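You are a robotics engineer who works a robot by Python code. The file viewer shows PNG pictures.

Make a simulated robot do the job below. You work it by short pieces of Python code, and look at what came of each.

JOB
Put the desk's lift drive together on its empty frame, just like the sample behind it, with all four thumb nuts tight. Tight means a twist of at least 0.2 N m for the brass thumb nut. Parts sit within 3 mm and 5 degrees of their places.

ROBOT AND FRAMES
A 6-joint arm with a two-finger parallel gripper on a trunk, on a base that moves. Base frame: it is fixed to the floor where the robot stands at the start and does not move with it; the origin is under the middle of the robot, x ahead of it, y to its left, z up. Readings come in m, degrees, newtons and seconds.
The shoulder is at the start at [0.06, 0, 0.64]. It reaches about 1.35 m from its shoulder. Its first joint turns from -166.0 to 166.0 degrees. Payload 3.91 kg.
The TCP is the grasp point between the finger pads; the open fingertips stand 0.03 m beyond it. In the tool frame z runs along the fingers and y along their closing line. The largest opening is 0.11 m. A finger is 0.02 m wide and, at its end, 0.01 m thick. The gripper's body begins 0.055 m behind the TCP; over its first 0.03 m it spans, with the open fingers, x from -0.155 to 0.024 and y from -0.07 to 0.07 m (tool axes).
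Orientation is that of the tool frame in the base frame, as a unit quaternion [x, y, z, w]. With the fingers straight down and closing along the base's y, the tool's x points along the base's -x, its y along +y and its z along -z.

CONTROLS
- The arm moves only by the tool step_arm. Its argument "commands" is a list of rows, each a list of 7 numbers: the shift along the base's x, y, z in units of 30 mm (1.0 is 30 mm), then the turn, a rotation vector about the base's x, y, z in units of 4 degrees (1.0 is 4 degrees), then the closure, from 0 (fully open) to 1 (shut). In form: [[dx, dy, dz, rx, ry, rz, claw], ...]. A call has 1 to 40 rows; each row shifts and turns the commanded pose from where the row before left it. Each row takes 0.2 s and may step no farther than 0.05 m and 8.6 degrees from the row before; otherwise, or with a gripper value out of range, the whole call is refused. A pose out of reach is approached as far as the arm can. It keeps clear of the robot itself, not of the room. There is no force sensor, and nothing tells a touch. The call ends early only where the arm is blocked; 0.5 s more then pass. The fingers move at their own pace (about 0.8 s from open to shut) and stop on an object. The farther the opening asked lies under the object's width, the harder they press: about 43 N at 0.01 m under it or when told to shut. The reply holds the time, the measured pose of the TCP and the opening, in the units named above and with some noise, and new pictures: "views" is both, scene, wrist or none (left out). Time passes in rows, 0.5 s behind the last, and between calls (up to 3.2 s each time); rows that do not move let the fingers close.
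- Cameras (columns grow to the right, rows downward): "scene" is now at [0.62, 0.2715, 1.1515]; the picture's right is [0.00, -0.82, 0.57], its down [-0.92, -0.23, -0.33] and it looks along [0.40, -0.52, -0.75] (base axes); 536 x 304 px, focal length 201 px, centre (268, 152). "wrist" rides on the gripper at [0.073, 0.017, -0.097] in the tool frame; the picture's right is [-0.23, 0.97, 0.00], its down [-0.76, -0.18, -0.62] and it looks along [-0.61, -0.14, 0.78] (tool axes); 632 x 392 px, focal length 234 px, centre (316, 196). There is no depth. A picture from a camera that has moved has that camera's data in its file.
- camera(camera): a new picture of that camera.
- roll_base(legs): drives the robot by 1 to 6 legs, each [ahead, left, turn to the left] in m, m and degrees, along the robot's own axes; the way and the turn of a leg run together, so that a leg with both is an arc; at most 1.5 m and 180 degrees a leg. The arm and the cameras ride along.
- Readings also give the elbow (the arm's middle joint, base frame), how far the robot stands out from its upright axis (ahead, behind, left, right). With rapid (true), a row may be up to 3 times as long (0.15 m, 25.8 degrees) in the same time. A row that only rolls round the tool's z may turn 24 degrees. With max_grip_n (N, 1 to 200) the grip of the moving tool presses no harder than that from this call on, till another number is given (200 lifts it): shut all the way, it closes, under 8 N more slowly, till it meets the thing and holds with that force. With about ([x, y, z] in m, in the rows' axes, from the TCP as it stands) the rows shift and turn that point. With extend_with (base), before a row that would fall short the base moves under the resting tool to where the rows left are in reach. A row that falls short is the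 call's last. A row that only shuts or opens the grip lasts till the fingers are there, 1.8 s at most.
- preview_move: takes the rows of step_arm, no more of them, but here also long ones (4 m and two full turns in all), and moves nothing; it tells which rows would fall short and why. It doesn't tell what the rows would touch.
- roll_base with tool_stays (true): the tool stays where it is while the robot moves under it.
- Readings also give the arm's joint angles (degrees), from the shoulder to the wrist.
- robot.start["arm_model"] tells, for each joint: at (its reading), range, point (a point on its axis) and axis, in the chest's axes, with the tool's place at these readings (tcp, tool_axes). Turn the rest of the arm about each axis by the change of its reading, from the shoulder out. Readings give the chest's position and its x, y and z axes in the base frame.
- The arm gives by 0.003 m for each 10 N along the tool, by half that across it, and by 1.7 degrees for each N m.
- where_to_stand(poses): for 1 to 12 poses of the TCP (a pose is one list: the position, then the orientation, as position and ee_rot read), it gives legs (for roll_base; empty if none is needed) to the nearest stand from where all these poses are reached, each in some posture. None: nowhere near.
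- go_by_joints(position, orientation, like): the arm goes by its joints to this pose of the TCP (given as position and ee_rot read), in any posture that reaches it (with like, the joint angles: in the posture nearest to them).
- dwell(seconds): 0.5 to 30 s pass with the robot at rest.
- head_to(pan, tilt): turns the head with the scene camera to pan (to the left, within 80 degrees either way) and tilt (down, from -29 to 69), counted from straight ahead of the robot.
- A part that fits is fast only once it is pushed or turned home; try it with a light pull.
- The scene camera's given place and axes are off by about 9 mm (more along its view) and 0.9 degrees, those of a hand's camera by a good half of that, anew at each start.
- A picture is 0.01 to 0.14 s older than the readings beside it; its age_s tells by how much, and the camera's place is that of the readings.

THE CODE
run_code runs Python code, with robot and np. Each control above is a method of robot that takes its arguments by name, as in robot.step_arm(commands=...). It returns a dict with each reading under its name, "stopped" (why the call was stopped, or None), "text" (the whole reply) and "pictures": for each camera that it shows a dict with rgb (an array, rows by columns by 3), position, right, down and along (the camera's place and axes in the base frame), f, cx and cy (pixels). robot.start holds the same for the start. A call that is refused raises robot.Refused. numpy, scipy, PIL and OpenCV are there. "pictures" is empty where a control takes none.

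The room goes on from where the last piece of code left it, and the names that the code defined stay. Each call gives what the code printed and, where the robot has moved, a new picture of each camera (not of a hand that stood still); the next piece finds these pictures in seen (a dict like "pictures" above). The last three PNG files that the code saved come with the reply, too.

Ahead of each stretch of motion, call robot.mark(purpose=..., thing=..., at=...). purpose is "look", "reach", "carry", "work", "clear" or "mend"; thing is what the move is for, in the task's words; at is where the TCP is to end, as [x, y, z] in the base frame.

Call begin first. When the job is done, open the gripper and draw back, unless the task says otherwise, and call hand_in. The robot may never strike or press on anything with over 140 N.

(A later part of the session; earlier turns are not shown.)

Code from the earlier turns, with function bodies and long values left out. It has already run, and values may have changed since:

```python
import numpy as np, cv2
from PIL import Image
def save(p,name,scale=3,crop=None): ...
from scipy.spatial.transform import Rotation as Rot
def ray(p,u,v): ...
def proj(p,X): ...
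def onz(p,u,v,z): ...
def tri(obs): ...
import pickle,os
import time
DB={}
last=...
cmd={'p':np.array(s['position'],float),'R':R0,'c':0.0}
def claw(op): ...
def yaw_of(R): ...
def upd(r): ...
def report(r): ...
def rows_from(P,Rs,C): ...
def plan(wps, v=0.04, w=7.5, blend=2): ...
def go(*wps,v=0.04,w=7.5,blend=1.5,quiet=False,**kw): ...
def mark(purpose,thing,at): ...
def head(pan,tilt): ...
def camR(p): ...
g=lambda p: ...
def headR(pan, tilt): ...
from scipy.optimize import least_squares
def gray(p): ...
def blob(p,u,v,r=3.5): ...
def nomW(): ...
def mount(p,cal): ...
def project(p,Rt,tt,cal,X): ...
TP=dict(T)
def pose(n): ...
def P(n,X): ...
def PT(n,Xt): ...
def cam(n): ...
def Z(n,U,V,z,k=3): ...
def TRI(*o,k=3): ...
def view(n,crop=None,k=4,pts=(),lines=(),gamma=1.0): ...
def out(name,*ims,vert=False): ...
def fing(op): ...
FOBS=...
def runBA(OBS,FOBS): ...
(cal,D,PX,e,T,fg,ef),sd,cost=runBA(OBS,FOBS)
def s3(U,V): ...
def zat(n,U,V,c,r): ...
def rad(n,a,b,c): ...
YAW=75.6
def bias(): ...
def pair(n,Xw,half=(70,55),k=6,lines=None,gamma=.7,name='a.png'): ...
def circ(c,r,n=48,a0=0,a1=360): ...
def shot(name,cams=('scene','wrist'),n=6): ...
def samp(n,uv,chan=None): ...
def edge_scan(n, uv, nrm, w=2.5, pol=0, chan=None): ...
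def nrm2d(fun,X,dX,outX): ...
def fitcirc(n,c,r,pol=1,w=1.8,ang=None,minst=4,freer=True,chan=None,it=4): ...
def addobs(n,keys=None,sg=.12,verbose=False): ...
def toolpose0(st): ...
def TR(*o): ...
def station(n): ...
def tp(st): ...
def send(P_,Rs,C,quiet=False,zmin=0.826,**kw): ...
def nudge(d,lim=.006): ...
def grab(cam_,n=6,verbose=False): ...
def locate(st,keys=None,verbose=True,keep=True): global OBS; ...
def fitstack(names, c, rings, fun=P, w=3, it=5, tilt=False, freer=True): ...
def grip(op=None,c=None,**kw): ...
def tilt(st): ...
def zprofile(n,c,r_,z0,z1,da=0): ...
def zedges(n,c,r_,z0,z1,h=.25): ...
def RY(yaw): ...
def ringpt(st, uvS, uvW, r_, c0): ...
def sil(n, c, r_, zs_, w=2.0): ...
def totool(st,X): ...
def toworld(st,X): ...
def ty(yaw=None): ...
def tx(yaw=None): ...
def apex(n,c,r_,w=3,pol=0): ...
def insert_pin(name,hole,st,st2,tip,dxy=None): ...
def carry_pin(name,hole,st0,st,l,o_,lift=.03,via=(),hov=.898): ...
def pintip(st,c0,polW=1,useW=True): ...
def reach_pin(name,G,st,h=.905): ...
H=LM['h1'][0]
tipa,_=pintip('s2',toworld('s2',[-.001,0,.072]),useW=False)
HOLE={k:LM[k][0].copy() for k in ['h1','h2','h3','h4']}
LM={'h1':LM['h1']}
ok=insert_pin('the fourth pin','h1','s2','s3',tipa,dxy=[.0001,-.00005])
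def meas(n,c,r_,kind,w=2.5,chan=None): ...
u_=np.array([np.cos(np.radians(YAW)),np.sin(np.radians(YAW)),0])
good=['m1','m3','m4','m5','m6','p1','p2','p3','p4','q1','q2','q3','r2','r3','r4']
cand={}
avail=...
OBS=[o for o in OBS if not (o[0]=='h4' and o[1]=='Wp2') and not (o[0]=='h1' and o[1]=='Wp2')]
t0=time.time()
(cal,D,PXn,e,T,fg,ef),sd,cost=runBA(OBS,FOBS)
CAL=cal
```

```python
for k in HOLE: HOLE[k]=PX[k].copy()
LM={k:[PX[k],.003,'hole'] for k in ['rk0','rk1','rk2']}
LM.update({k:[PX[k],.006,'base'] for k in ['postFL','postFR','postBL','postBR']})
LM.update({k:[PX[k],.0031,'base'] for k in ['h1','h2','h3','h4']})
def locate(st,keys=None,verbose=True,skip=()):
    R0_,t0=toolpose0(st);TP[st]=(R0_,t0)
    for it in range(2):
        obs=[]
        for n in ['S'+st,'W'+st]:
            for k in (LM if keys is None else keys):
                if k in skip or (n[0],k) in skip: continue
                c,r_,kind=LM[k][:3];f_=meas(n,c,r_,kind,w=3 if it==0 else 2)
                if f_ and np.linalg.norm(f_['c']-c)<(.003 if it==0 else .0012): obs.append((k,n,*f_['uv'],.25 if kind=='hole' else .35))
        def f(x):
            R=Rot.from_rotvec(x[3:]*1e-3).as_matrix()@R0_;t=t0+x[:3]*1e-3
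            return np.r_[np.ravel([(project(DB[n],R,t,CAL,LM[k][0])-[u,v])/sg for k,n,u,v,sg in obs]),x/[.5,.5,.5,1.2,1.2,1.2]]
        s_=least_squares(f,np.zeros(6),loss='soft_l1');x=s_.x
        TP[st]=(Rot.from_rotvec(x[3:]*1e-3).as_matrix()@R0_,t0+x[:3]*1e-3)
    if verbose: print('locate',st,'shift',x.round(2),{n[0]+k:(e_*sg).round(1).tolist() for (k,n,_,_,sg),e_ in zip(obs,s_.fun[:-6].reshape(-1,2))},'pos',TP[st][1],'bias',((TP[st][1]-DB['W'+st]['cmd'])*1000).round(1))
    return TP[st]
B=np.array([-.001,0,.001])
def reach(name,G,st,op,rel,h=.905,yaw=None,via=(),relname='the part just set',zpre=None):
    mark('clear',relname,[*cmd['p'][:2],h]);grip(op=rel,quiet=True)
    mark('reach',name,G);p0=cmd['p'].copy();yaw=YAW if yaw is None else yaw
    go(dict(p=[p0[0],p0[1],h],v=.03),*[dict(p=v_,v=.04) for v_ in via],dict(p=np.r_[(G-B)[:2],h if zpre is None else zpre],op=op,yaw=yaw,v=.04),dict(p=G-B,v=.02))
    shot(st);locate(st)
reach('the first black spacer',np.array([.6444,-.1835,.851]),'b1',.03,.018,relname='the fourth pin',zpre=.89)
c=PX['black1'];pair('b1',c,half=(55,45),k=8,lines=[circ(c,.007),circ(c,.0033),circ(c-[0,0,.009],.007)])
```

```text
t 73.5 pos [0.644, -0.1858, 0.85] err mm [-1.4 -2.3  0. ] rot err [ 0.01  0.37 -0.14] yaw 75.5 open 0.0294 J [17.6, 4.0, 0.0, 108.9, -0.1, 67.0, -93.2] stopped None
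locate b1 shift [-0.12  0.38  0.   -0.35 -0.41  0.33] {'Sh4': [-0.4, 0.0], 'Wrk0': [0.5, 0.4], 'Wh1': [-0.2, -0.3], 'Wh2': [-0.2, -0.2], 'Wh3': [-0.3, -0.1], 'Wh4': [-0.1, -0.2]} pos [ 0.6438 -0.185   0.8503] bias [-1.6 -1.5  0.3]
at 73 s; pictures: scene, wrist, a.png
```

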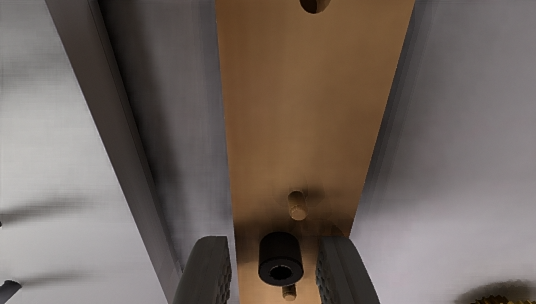

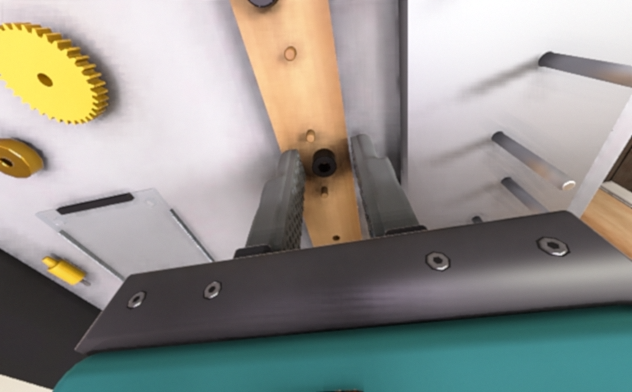

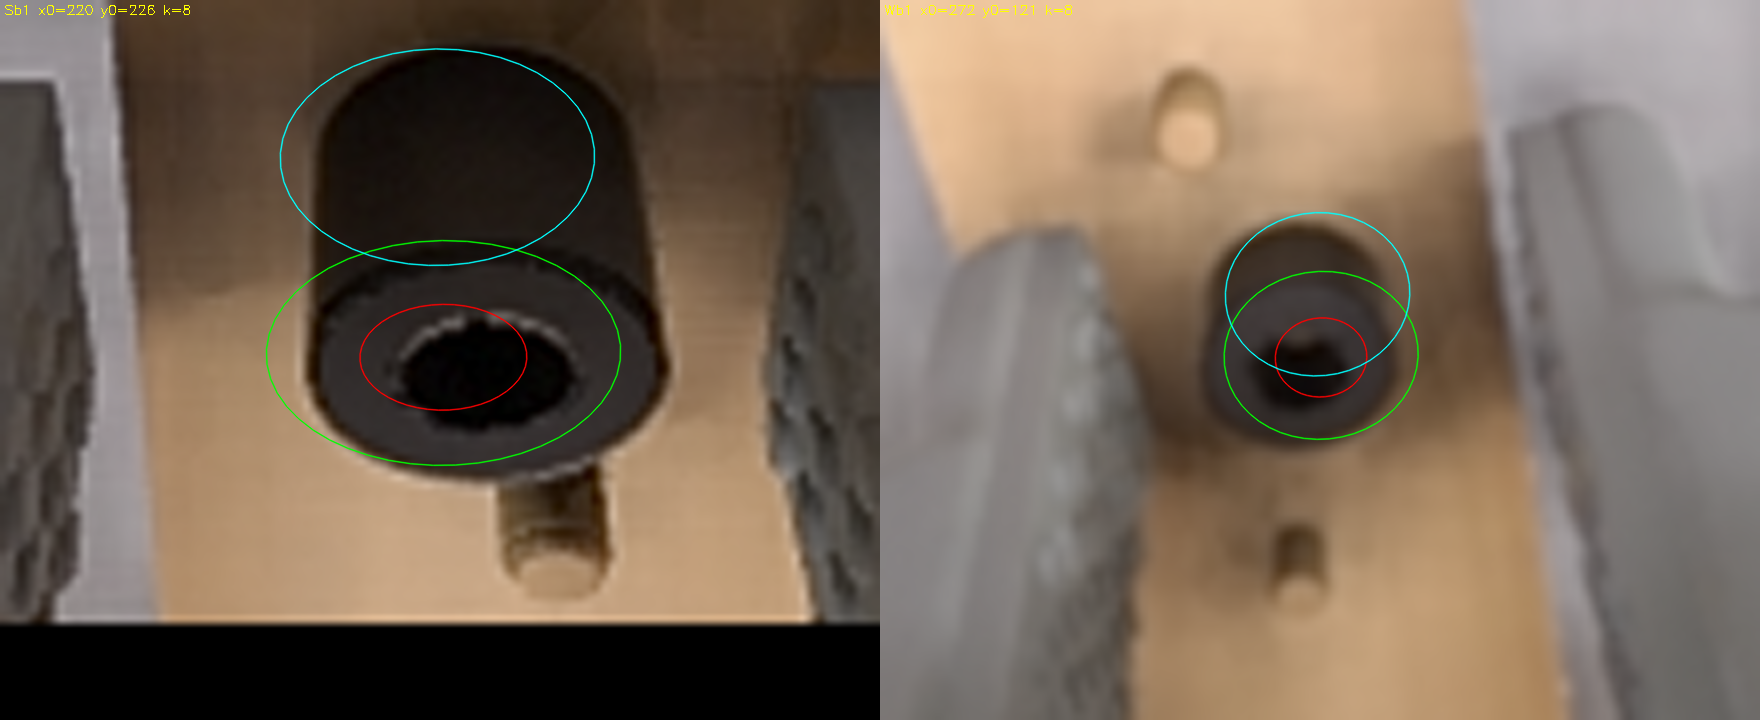

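```python
def fitspacer(st,c0,h,r_=.0071,cams='SW',w=5,show=True,pol=1,chan=None):
    # c0: centre of the bottom; rims: bottom near arc, top far arc, side outlines
    c=np.array(c0,float);x=np.zeros(5)
    for it in range(5):
        D_=[]
        for n in [k+st for k in cams]:
            o=cam(n)['position'];a0=np.arctan2(o[1]-c[1],o[0]-c[0])
            for top in (0,1):
                a=a0+top*np.pi+np.radians(np.linspace(-70,70,21));E=np.c_[np.cos(a),np.sin(a),0*a];Tn=np.c_[-np.sin(a),np.cos(a),0*a]
                uv,nn=nrm2d(lambda X:P(n,X),c+[0,0,top*h]+r_*E,Tn,E);q,s_=edge_scan(n,uv,nn,w if it<2 else 1.5,pol,chan);ok=s_>2
                D_.append((n,top,E[ok],q[ok],nn[ok]))
        f=lambda x:np.concatenate([((P(n,c+x[:3]*1e-3+[0,0,top*(h+x[3]*1e-3)]+(r_+x[4]*1e-3)*E)-q)*nn).sum(1) for n,top,E,q,nn in D_]+[x*[.01,.01,.05,.3,.3]])
        s_=least_squares(f,np.zeros(5),loss='cauchy',f_scale=.3);c=c+s_.x[:3]*1e-3;h+=s_.x[3]*1e-3;r_+=s_.x[4]*1e-3
    print('spacer',c,'h %.2f r %.2f rms %.2f'%(h*1e3,r_*1e3,np.sqrt(np.median(s_.fun**2))),'tool',totool(st,c))
    if show: pair(st,c+[0,0,h/2],half=(55,45),k=8,lines=[circ(c+[0,0,h],r_),circ(c+[0,0,h],.0033),circ(c,r_)])
    return c,h,r_
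c,h,r_=fitspacer('b1',PX['black1']+[.0016,-.0006,-.009],.009)
```

```text
spacer [ 0.6461 -0.1837  0.8165] h 9.88 r 6.95 rms 0.10 tool [-0.0018 -0.0019  0.0338]
at 73 s; pictures: a.png
```

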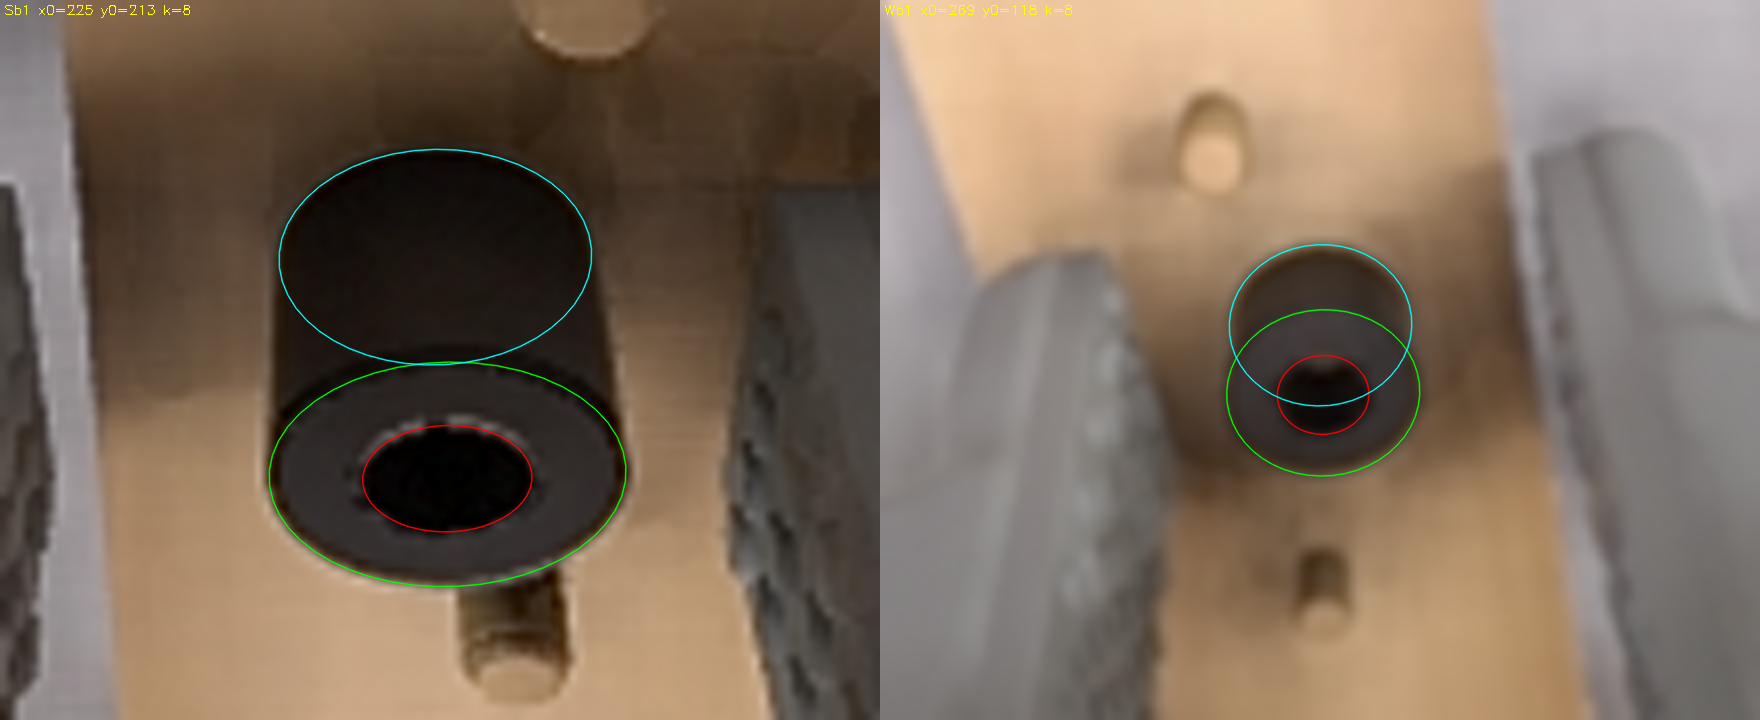

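```python
def take(st,c,op,dz=0,lim=.005,off=(0,0,0),R=None,**kw):
    d=np.asarray(c)+off-tp(st)[1];d[2]=dz;p=nudge(d,lim);R=cmd['R'] if R is None else R
    mid=(cmd['c']+claw(op+.004))/2
    send([p,p,p],[R]*3,[mid,claw(op+.003),claw(max(op-.012,0))],quiet=True,**kw);print('opening',last['opening'])
    assert op-.0037<last['opening']<op+.002,last['opening']
def over(name,H,z,st,via=(),lift=None,yaw=None,zend=None,v=.04):
    mark('carry',name,[H[0],H[1],z if zend is None else zend]);p0=cmd['p'].copy();yaw=YAW if yaw is None else yaw;B2=np.array([-.0006,-.0002,.0008])
    zl=z+.004 if lift is None else lift
    go(dict(p=p0+[0,0,.012],v=.012),dict(p=[p0[0],p0[1],zl],v=.03),*[dict(p=v_,v=v) for v_ in via],dict(p=np.array([H[0],H[1],zl])-B2,yaw=yaw,v=v),dict(p=np.array([H[0],H[1],z])-B2,v=.015))
    shot(st)
take('b1',c,.014)
H=HOLE['h4'];over('the first black spacer',H,.911,'b2',zend=.848);locate('b2')
c,h,r_=fitspacer('b2',toworld('b2',[0,0,.0338]),.0099,w=3,show=False)
T_=H+[0,0,.048];pair('b2',T_+[0,0,.008],half=(55,50),k=8,lines=[circ(c+[0,0,h],r_),circ(T_,.0022),circ(c,r_),circ(H,.0031)])
```

```text
opening 0.013
t 76.7 pos [0.5289, -0.1829, 0.9124] err mm [-1.  -1.5  2.2] rot err [-0.01  0.21  0.02] yaw 75.6 open 0.013 J [21.2, -8.0, 0.0, 114.9, -0.1, 72.8, -96.8] stopped None
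locate b2 shift [-0.01  0.57 -0.15  0.16 -0.    1.25] {'SpostFR': [0.1, 0.0], 'SpostBR': [-0.1, 0.0], 'Sh3': [0.3, 0.2], 'Sh4': [0.1, -0.0], 'Wrk0': [0.4, 0.1], 'Wrk1': [0.5, 0.1], 'WpostFR': [0.1, 0.2], 'WpostBR': [0.0, 0.0], 'Wh1': [-0.0, -0.3], 'Wh2': [-0.3, 0.1], 'Wh4': [-0.0, -0.3]} pos [ 0.5292 -0.1819  0.9123] bias [-0.7 -0.5  2.1]
spacer [ 0.5289 -0.1828  0.8784] h 10.35 r 6.77 rms 0.10 tool [0.0009 0.0001 0.034 ]
at 77 s; pictures: scene, wrist, a.png
```

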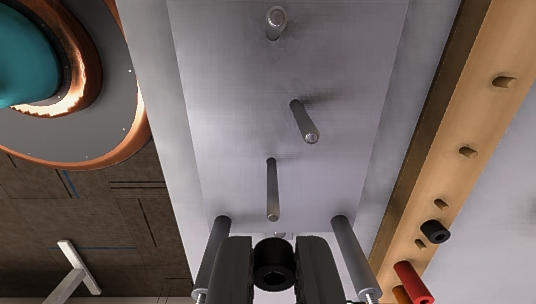

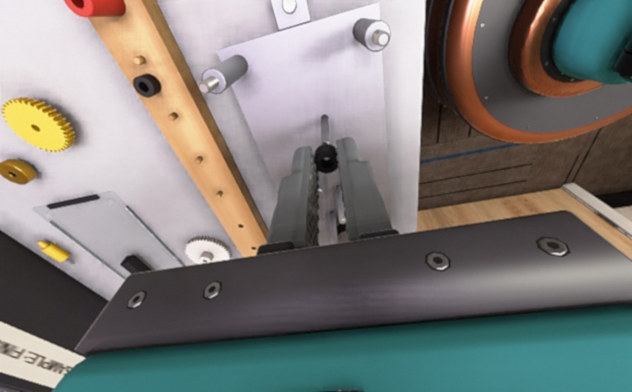

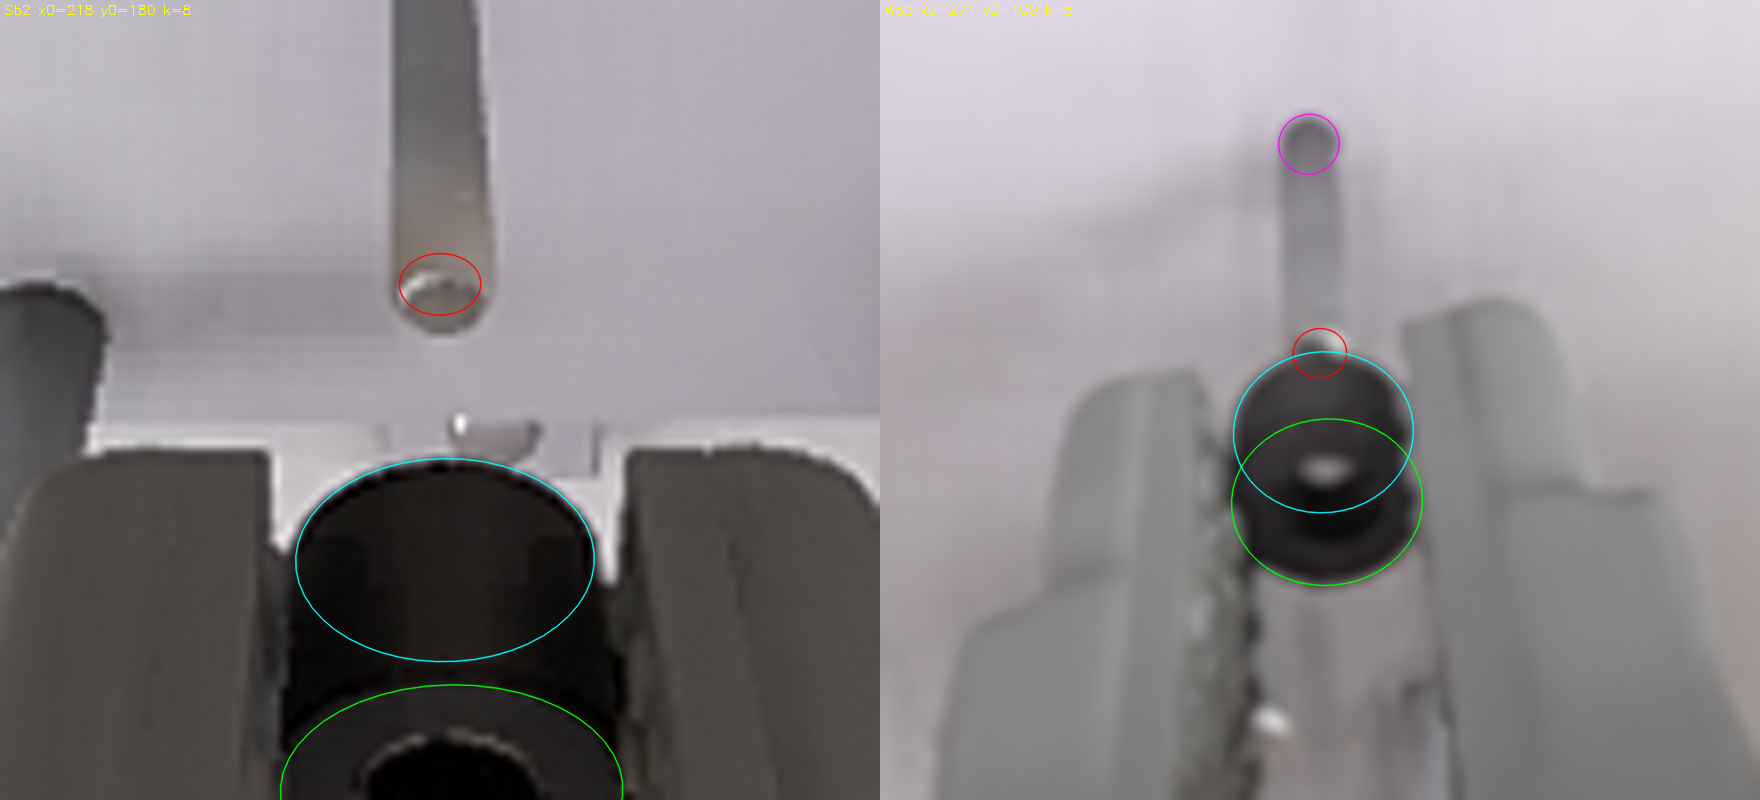

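```python
def fitpin(base,top0,names,zlo=.45,w=2.5,verbose=True,ztop_sd=.7):
    top=np.array(top0,float);base=np.array(base,float);z0=top[2]
    def prim(n,top):
        o=cam(n)['position'];fr=np.linspace(zlo,.92,8);A=base+(top-base)*fr[:,None];ax=(top-base)/np.linalg.norm(top-base)
        l=np.cross(ax,A-o);l/=np.linalg.norm(l,axis=1,keepdims=True)
        a=np.arctan2(top[1]-o[1],top[0]-o[0])+np.radians(np.linspace(-45,45,7));E=np.c_[np.cos(a),np.sin(a),0*a]
        return np.r_[A+.003*l,A-.003*l,top+.00235*E],np.r_[np.tile(ax,(16,1)),np.c_[-np.sin(a),np.cos(a),0*a]],np.r_[l,-l,E]
    for it in range(4):
        D_=[]
        for n in names:
            X,Tn,O=prim(n,top);uv,nn=nrm2d(lambda X:P(n,X),X,Tn,O);q,s_=edge_scan(n,uv,nn,w if it<2 else 1.5,0);D_.append((n,q,nn,s_>2.5))
        f=lambda x:np.concatenate([((P(n,prim(n,top+x*1e-3)[0])-q)*nn).sum(1)[ok] for n,q,nn,ok in D_]+[x*.02,[((top[2]-z0)*1e3+x[2])/ztop_sd*.3]])
        s_=least_squares(f,np.zeros(3),loss='cauchy',f_scale=.35);top=top+s_.x*1e-3
    if verbose: print('pin top',top,'lean mm',((top-base)*1000).round(2),'rms %.2f'%np.sqrt(np.median(s_.fun**2)))
    return top
for st in ['r1','s1','s2','s3']: locate(st,verbose=False,skip=['h1'] if st in('s2','r1','s1') else ())
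TOP={}
for k,ns in {'h4':['Sb2','Wb1','Wq2','Wq3'],'h3':['Sb2','Wb1','Wr2','Wr3','Ws2','Ws3'],'h2':['Sb2','Ws2','Ws3'],'h1':['Sb2']}.items():
    TOP[k]=fitpin(HOLE[k],HOLE[k]+[0,0,.0482],ns,ztop_sd=2)
    out(k+'.png',*[view(n,(*(P(n,TOP[k])-14),*(P(n,TOP[k])+14)),10,lines=[P(n,circ(TOP[k],.00235))],gamma=.7) for n in ns])
out('a.png',*[np.array(Image.open(k+'.png')) for k in TOP],vert=True)
for k in TOP: os.remove(k+'.png')
```

```text
pin top [ 0.5296 -0.1818  0.8634] lean mm [ 0.24 -0.21 49.19] rms 0.19
pin top [ 0.5513 -0.1493  0.8634] lean mm [-0.12  0.22 49.14] rms 0.19
pin top [ 0.5474 -0.113   0.8655] lean mm [-0.43 -0.4  51.07] rms 0.19
pin top [ 0.5686 -0.0845  0.8627] lean mm [ 0.   0.  48.2] rms 0.00
at 77 s; pictures: a.png
```

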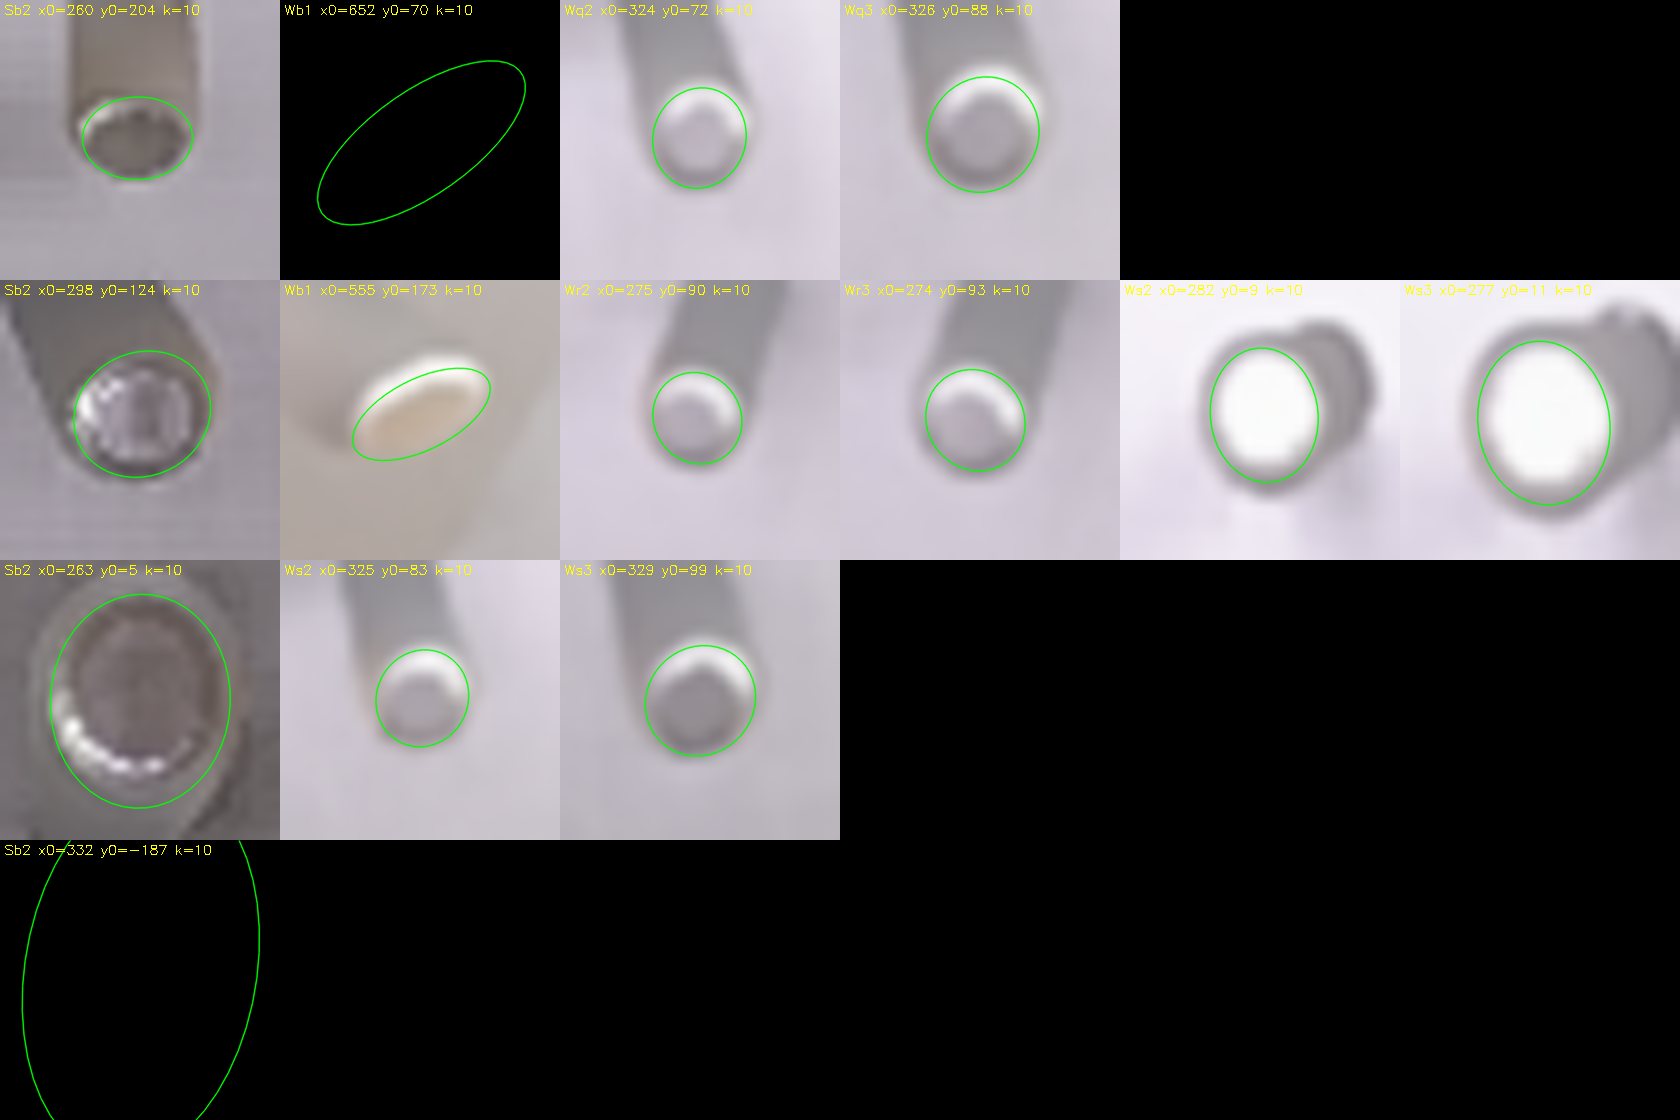

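```python
def near(st,st2,cT,top,gap=.002,skip=()):
    d=top-toworld(st,cT)+[0,0,gap];go(dict(p=nudge(d),v=.006),blend=1,quiet=True)
    shot(st2);locate(st2,skip=skip);d=top-toworld(st2,cT);print('offset mm',(d*1000).round(2));return d
def thread_on(d,depth=.005,lagmax=.0028,st=None):
    b0=tp(st)[1][2]-cmd['p'][2];p=nudge(d,.002)
    go(dict(p=p+[0,0,.001],n=1),dict(p=p-[0,0,depth],v=.003),blend=1,quiet=True)
    rb=DB['W'+st]['tcp'][2]-DB['W'+st]['cmd'][2]
    lag=last['position'][2]-cmd['p'][2]-(b0+rb)/2;print('lag mm %.1f'%(lag*1e3));return lag<lagmax
cT=totool('b2',c)
d=near('b2','b3',cT,TOP['h4'])
ok=thread_on(d,st='b3')
if ok:
    z=cmd['p'][2]-(.0492-.005)-.001
    go(dict(p=[H[0]-TOP['h4'][0]+cmd['p'][0],H[1]-TOP['h4'][1]+cmd['p'][1],z+.005],v=.015),dict(p=[H[0]-TOP['h4'][0]+cmd['p'][0],H[1]-TOP['h4'][1]+cmd['p'][1],z],v=.004),blend=1)
    shot('b4');locate('b4',skip=['h4']);print('spacer bottom - hole',(toworld('b4',cT)-H)*1000)
    pair('b4',H+[0,0,.01],half=(70,55),k=6)
```

```text
wrist [0.015 0.021 0.012 0.006 0.015 0.009 0.   ] [2, 3, 5, 6] [[0.4953, -0.2478, 0.995], [0.4953, -0.2478, 0.995]]
locate b3 shift [-0.59  0.21 -0.11  0.03  0.03  0.64] {'SpostFR': [0.2, -0.0], 'SpostBR': [-0.1, 0.1], 'Sh3': [0.4, 0.1], 'Sh4': [-0.1, -0.0], 'Wrk0': [0.6, 0.2], 'WpostFR': [0.1, 0.2], 'WpostBR': [0.0, -0.0], 'Wh1': [0.1, -0.2], 'Wh4': [0.1, -0.3]} pos [ 0.5297 -0.1816  0.8981] bias [-0.9 -1.1  0.9]
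offset mm [ 0.15  0.67 -0.81]
lag mm -0.7
t 80.6 pos [0.5293, -0.1813, 0.8479] err mm [-1.2 -1.7  1.7] rot err [-0.01  0.21  0.02] yaw 75.6 open 0.013 J [21.1, -6.3, 0.0, 120.2, -0.1, 65.9, -96.7] stopped None
wrist [0.01  0.007 0.021 0.009 0.007 0.007 0.   ] [1, 3, 4, 5, 6] [[0.4935, -0.2474, 0.9458], [0.4935, -0.2474, 0.9458]]
locate b4 shift [-0.01  0.58  0.08  0.17  0.05 -0.43] {'Sh3': [0.1, 0.0], 'WpostFR': [0.1, 0.1], 'WpostBR': [0.1, -0.1]} pos [ 0.5292 -0.1807  0.8489] bias [-1.4 -1.1  2.7]
spacer bottom - hole [-0.466   0.0212  0.7105]
at 81 s; pictures: scene, wrist, a.png
```

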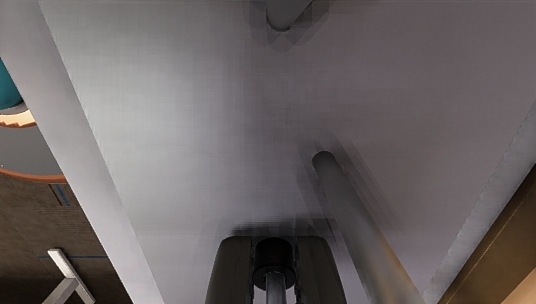

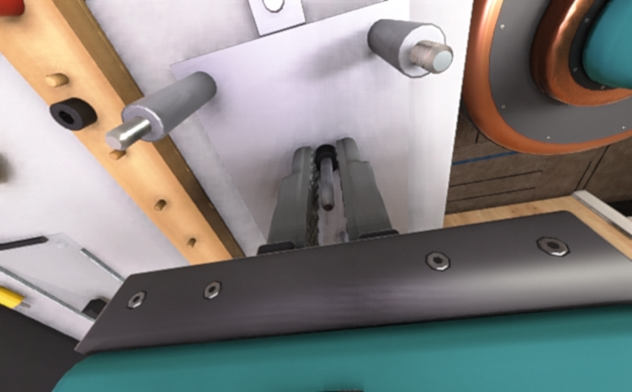

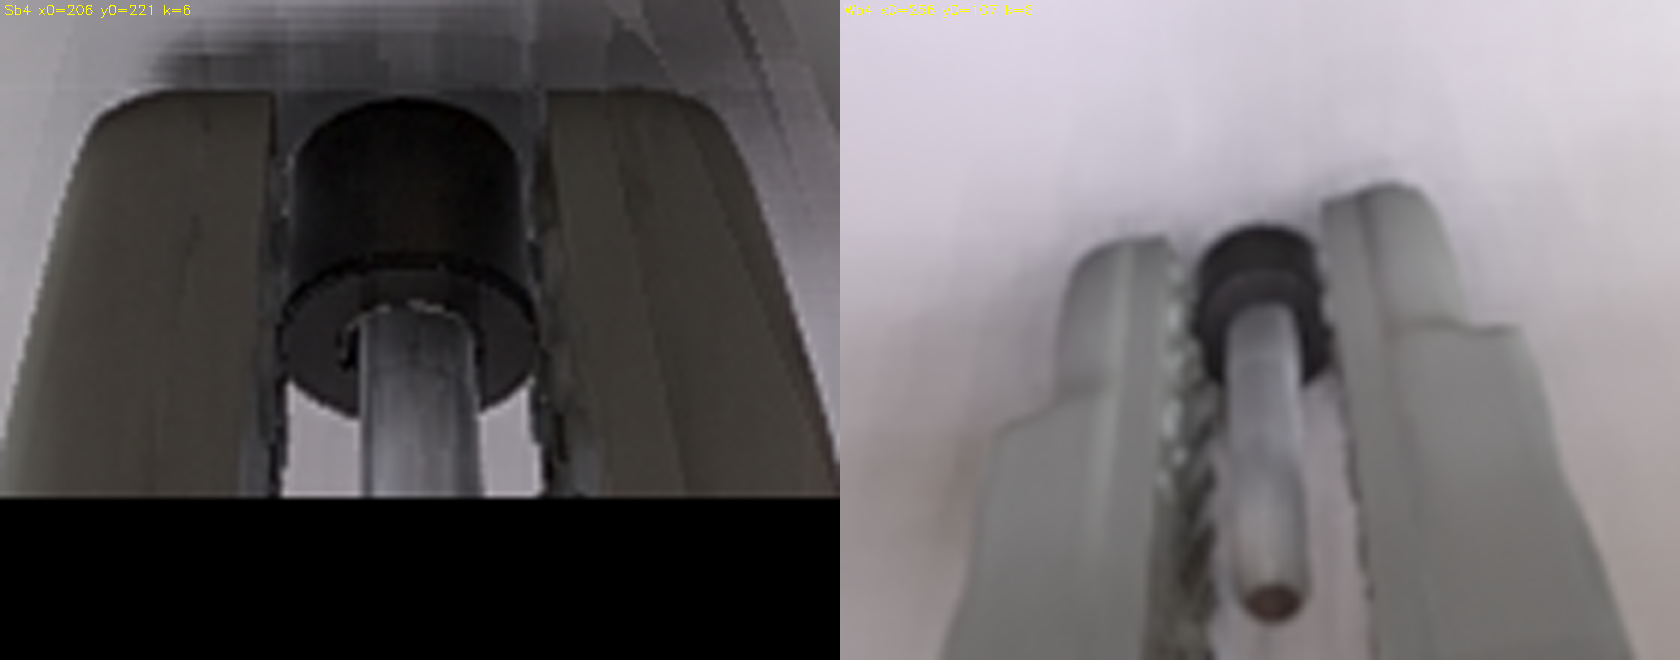

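```python
def fitspacerN(names,c0,h,r_=.007,w=4,pol=0,chan=None,nm=''):
    c=np.array(c0,float)
    for it in range(5):
        D_=[]
        for n in names:
            o=cam(n)['position'];a0=np.arctan2(o[1]-c[1],o[0]-c[0])
            for top in (0,1):
                a=a0+top*np.pi+np.radians(np.linspace(-70,70,21));E=np.c_[np.cos(a),np.sin(a),0*a];Tn=np.c_[-np.sin(a),np.cos(a),0*a]
                uv,nn=nrm2d(lambda X:P(n,X),c+[0,0,top*h]+r_*E,Tn,E);q,s_=edge_scan(n,uv,nn,w if it<2 else 1.5,pol,chan);ok=s_>2
                D_.append((n,top,E[ok],q[ok],nn[ok]))
        f=lambda x:np.concatenate([((P(n,c+x[:3]*1e-3+[0,0,top*(h+x[3]*1e-3)]+r_*E)-q)*nn).sum(1) for n,top,E,q,nn in D_]+[x*[.01,.01,2,.1]])
        s_=least_squares(f,np.zeros(4),loss='cauchy',f_scale=.3);c=c+s_.x[:3]*1e-3;h+=s_.x[3]*1e-3
    print(nm,c,'h %.2f rms %.2f'%(h*1e3,np.sqrt(np.median(s_.fun**2))));return c,h
SP={}
SP['black2']=fitspacerN(['Sb2','Wb2','Wb4','Wp4','Sp4'],np.r_[PX['black2'][:2]+[.001,0],.8163],.010,pol=1,nm='black2')
SP['red']=fitspacerN(['S2','S1b','W1','Sb2'],np.r_[PX['red'][:2],.8163],.027,w=2.5,nm='red')
SP['orange']=fitspacerN(['S2','S1b','W1'],np.r_[PX['orange'][:2],.8163],.0185,w=2.5,nm='orange')
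G=np.r_[SP['black2'][0][:2],.8505]
reach('the second black spacer',G,'c1',.03,.026,h=.905,via=[[.60,-.20,.905]],relname='the first black spacer',zpre=.89)
c,h,r_=fitspacer('c1',SP['black2'][0],.0099)
```

```text
black2 [ 0.6328 -0.2654  0.8158] h 9.77 rms 0.23
red [ 0.6128 -0.3092  0.8159] h 27.94 rms 0.16
orange [ 0.6121 -0.3447  0.816 ] h 18.86 rms 0.17
t 83.9 pos [0.6324, -0.268, 0.8506] err mm [-1.4 -2.6  1.1] rot err [-0.1   0.14  0.02] yaw 75.6 open 0.0289 J [25.1, 5.7, 0.0, 106.9, -0.1, 66.9, -100.6] stopped None
locate c1 shift [-0.18 -0.03 -0.99 -0.18 -0.66  0.13] {'WpostFR': [-0.2, -0.2], 'WpostBR': [0.3, 0.1]} pos [ 0.6325 -0.2678  0.8492] bias [-1.3 -2.4 -0.3]
spacer [ 0.6323 -0.2656  0.8163] h 9.95 r 6.88 rms 0.09 tool [-0.0022  0.0009  0.0328]
at 84 s; pictures: scene, wrist, a.png
```

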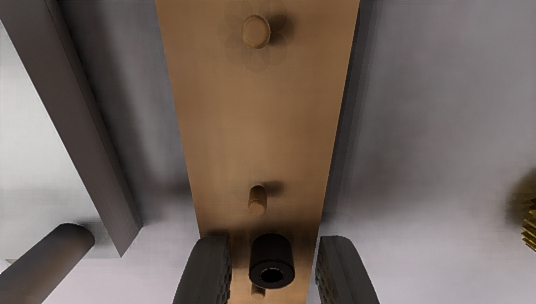

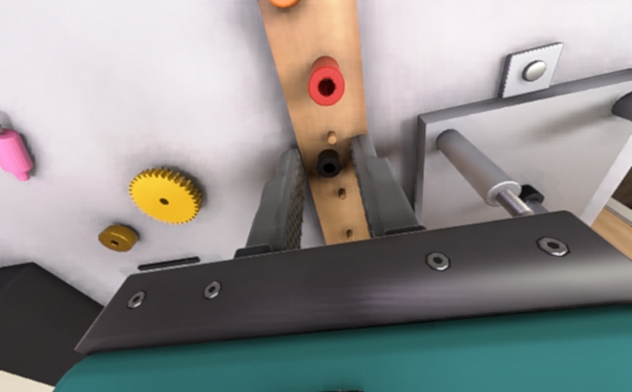

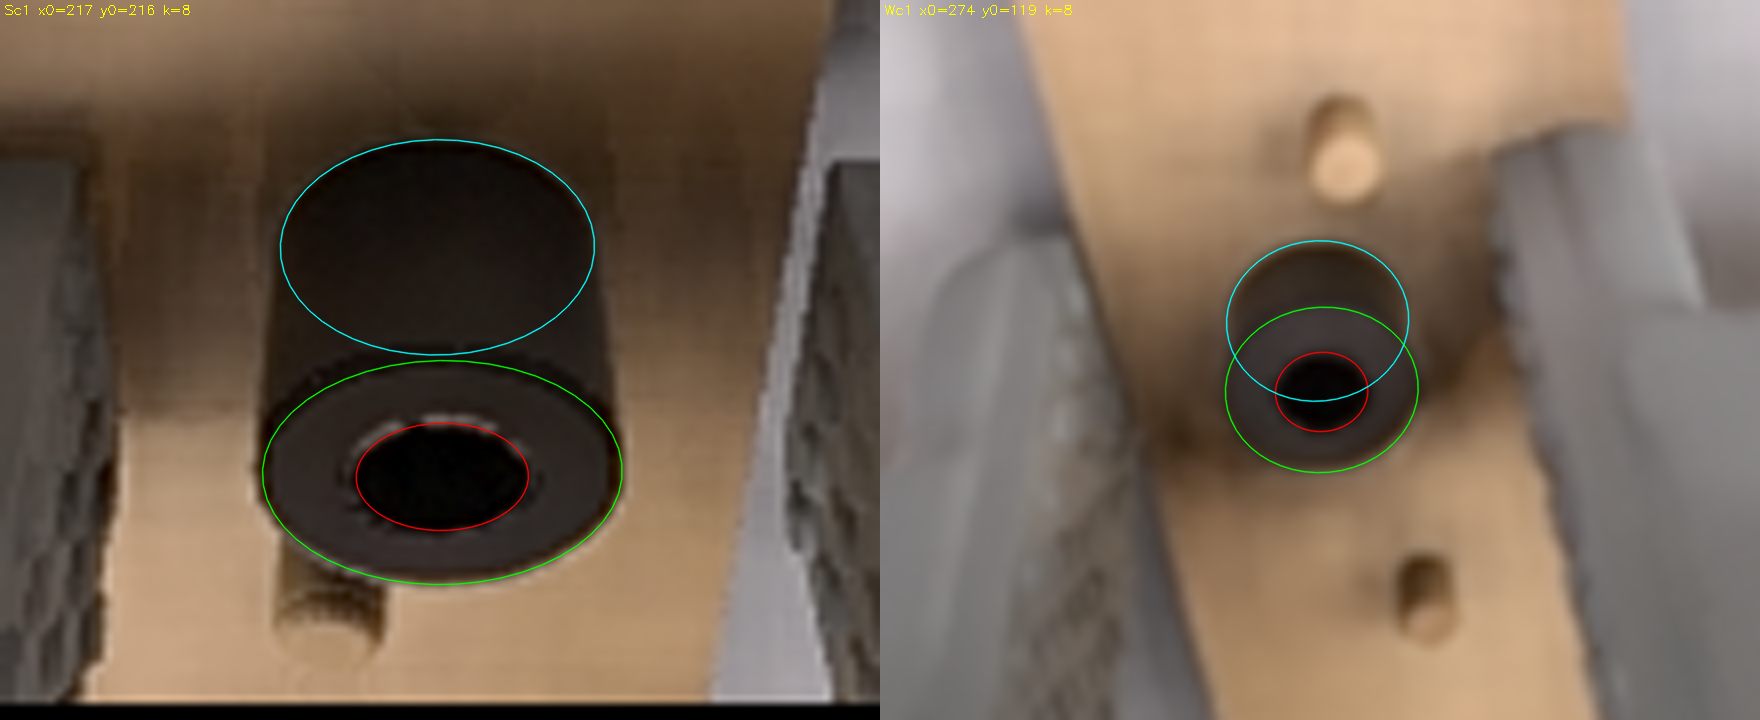

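```python
for k in HOLE: TOP[k]=HOLE[k]+[0,0,.0492]
LM['h4']=[HOLE['h4'],.007,'base']
take('c1',c,.014,dz=.0007)
H=HOLE['h3'];over('the second black spacer',H,.909,'c2',zend=.848,lift=.914);locate('c2')
c,h,r_=fitspacer('c2',toworld('c2',[0,0,.0338]),.0099,w=3,show=False)
top=fitpin(H,TOP['h3'],['Sc2'],ztop_sd=.1)
pair('c2',top+[0,0,.008],half=(55,50),k=8,lines=[circ(c+[0,0,h],r_),circ(top,.00235),circ(c,r_),circ(H,.0031)])
```

```text
opening 0.0129
t 87.0 pos [0.5514, -0.152, 0.9081] err mm [-0.6 -2.7 -0.1] rot err [-0.08  0.3   0.02] yaw 75.6 open 0.0129 J [17.2, -6.9, 0.0, 114.3, -0.2, 72.4, -92.8] stopped None
wrist [0.03  0.01  0.01  0.013 0.028 0.011 0.   ] [1, 2, 3, 5, 6] [[0.5173, -0.2178, 1.0058], [0.5173, -0.2178, 1.0058]]
locate c2 shift [-0.63  0.24 -0.77  0.24  0.66  2.74] {'Srk0': [-0.1, -0.0], 'SpostFR': [0.1, 0.1], 'Sh2': [0.0, 0.4], 'Sh3': [-0.2, 0.2], 'Sh4': [0.3, -0.3], 'Wrk0': [0.4, 0.1], 'Wrk1': [0.3, 0.0], 'WpostFL': [-0.8, 0.4], 'Wh1': [-0.3, 0.1], 'Wh3': [0.2, -0.3], 'Wh4': [-0.1, 0.1]} pos [ 0.551  -0.1517  0.9078] bias [-1.  -2.5 -0.4]
spacer [ 0.5508 -0.1521  0.8743] h 10.34 r 6.76 rms 0.11 tool [0.0004 0.0002 0.0335]
pin top [ 0.5517 -0.1489  0.8635] lean mm [ 0.21  0.53 49.19] rms 0.10
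at 87 s; pictures: scene, wrist, a.png
```

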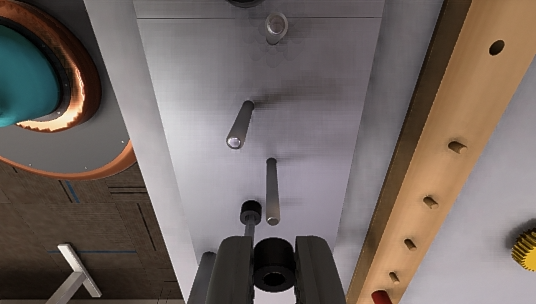

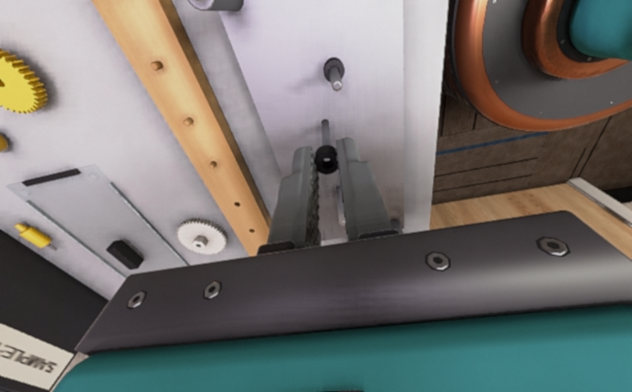

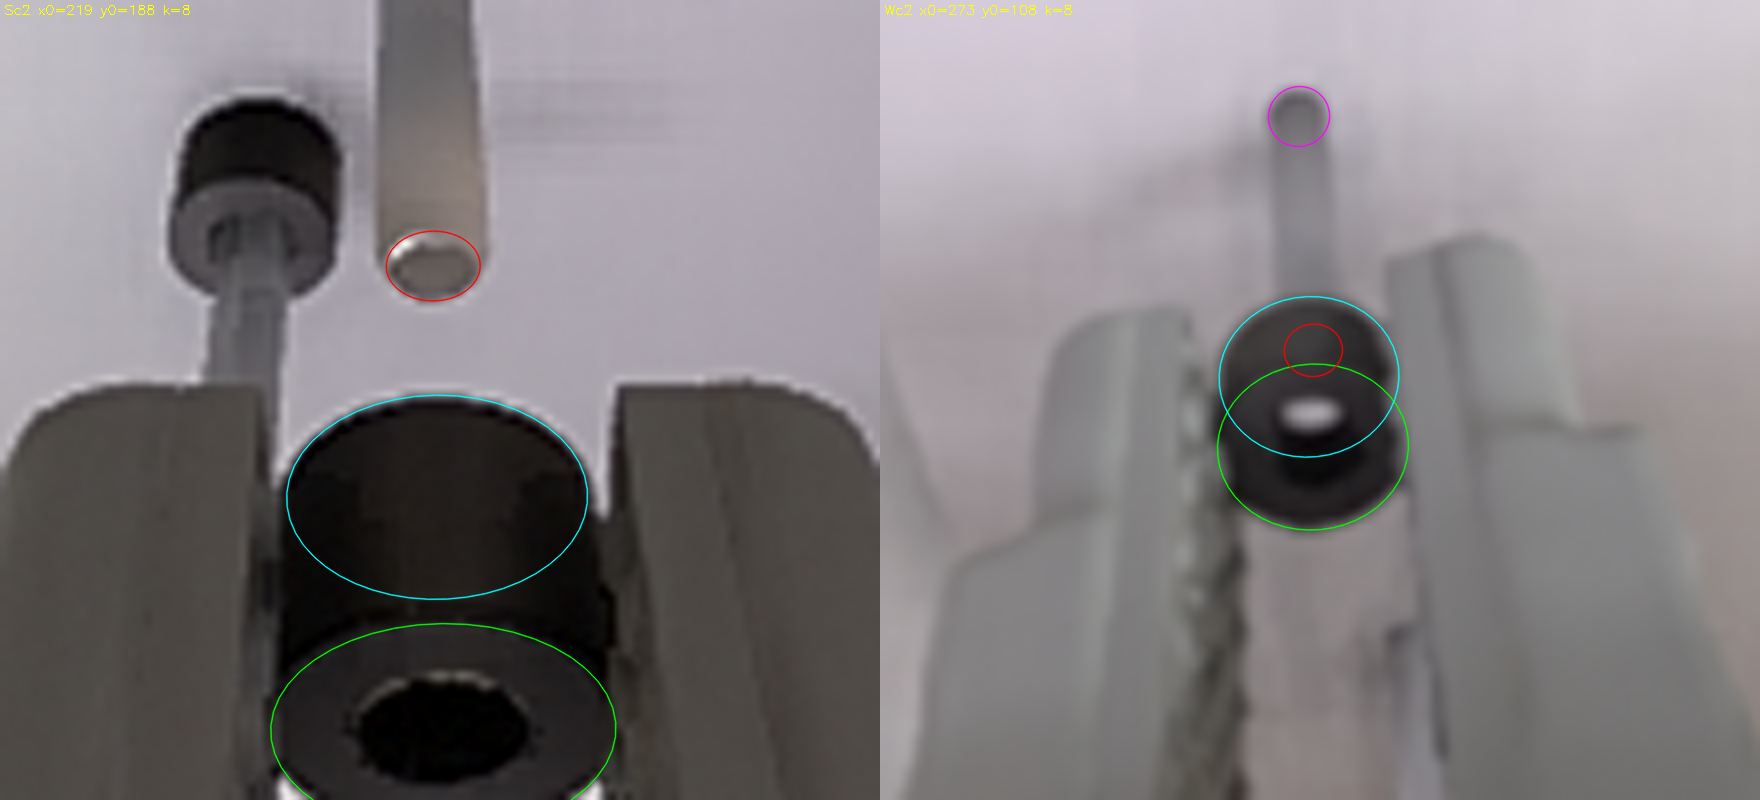

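```python
def slide_on(hole,st,cT,top,zrest,skip=(),extra=.001):
    H=HOLE[hole]
    d=near(st,st+'n',cT,top,skip=skip)
    if not thread_on(d,st=st+'n'): return False
    z=cmd['p'][2]-(top[2]-zrest-.005)-extra;xy=cmd['p'][:2]+H[:2]-top[:2]
    go(dict(p=[*xy,z+.005],v=.015),dict(p=[*xy,z],v=.004),blend=1)
    shot(st+'d');locate(st+'d',skip=[hole,*skip]);e_=(toworld(st+'d',cT)-[H[0],H[1],zrest])*1000;print('bottom - seat mm',e_)
    return abs(e_[2])<1.5
cT=totool('c2',c)
ok=slide_on('h3','c2',cT,(top+TOP['h3'])/2,.8143);print(ok)
if ok:
    LM['h3']=[HOLE['h3'],.007,'base']
    G=np.r_[SP['red'][0][:2],.8612]-u_*.003
    reach('the red spacer',G,'d1',.03,.026,h=.905,via=[[.605,-.20,.905],[.615,-.27,.90]],relname='the second black spacer',zpre=.888)
    c,h,r_=fitspacer('d1',SP['red'][0],.028,pol=0)
```

```text
locate c2n shift [ 0.47  0.52 -0.46  0.34 -0.3   4.27] {'Srk0': [0.0, -0.0], 'Sh2': [0.1, 0.2], 'Sh3': [-0.1, 0.2], 'Sh4': [0.2, -0.5], 'Wrk0': [0.2, -0.0], 'Wrk1': [0.1, 0.1], 'Wh3': [0.1, -0.3], 'Wh4': [-0.2, 0.2]} pos [ 0.5517 -0.148   0.9004] bias [-1.1 -1.6  1. ]
offset mm [ 0.09 -0.83 -3.42]
lag mm 0.5
t 90.3 pos [0.5517, -0.1481, 0.8467] err mm [-1.1 -0.7  0.9] rot err [-0.08  0.3   0.02] yaw 75.6 open 0.0129 J [16.8, -5.2, 0.0, 119.2, -0.2, 65.8, -92.3] stopped None
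locate c2d shift [ 0.04  0.15 -0.16  0.05 -0.06  2.5 ] {'Wrk0': [0.5, 0.1], 'Wh4': [-0.4, -0.1]} pos [ 0.5521 -0.1481  0.8475] bias [-0.6 -0.6  1.7]
bottom - seat mm [ 0.4725  0.9709 -0.3044]
True
t 93.7 pos [0.615, -0.3139, 0.8609] err mm [ 2.  -1.8  0.7] rot err [-0.01  0.21  0.02] yaw 75.6 open 0.0297 J [29.5, 5.8, 0.0, 105.5, -0.1, 68.3, -105.1] stopped None
wrist [0.008 0.006 0.006 0.011 0.019 0.007 0.   ] [1, 2, 3, 5, 6] [[0.5796, -0.3789, 0.9577], [0.5796, -0.3789, 0.9577]]
locate d1 shift [-0.44 -0.07 -0.24 -0.15 -0.15  0.18] {'WpostFR': [-0.1, -0.1], 'WpostBR': [0.3, -0.0]} pos [ 0.6144 -0.3135  0.8611] bias [ 1.4 -1.4  0.9]
spacer [ 0.6133 -0.3089  0.8159] h 28.38 r 6.82 rms 0.09 tool [-0.0043  0.0023  0.0452]
at 94 s; pictures: scene, wrist, a.png
```

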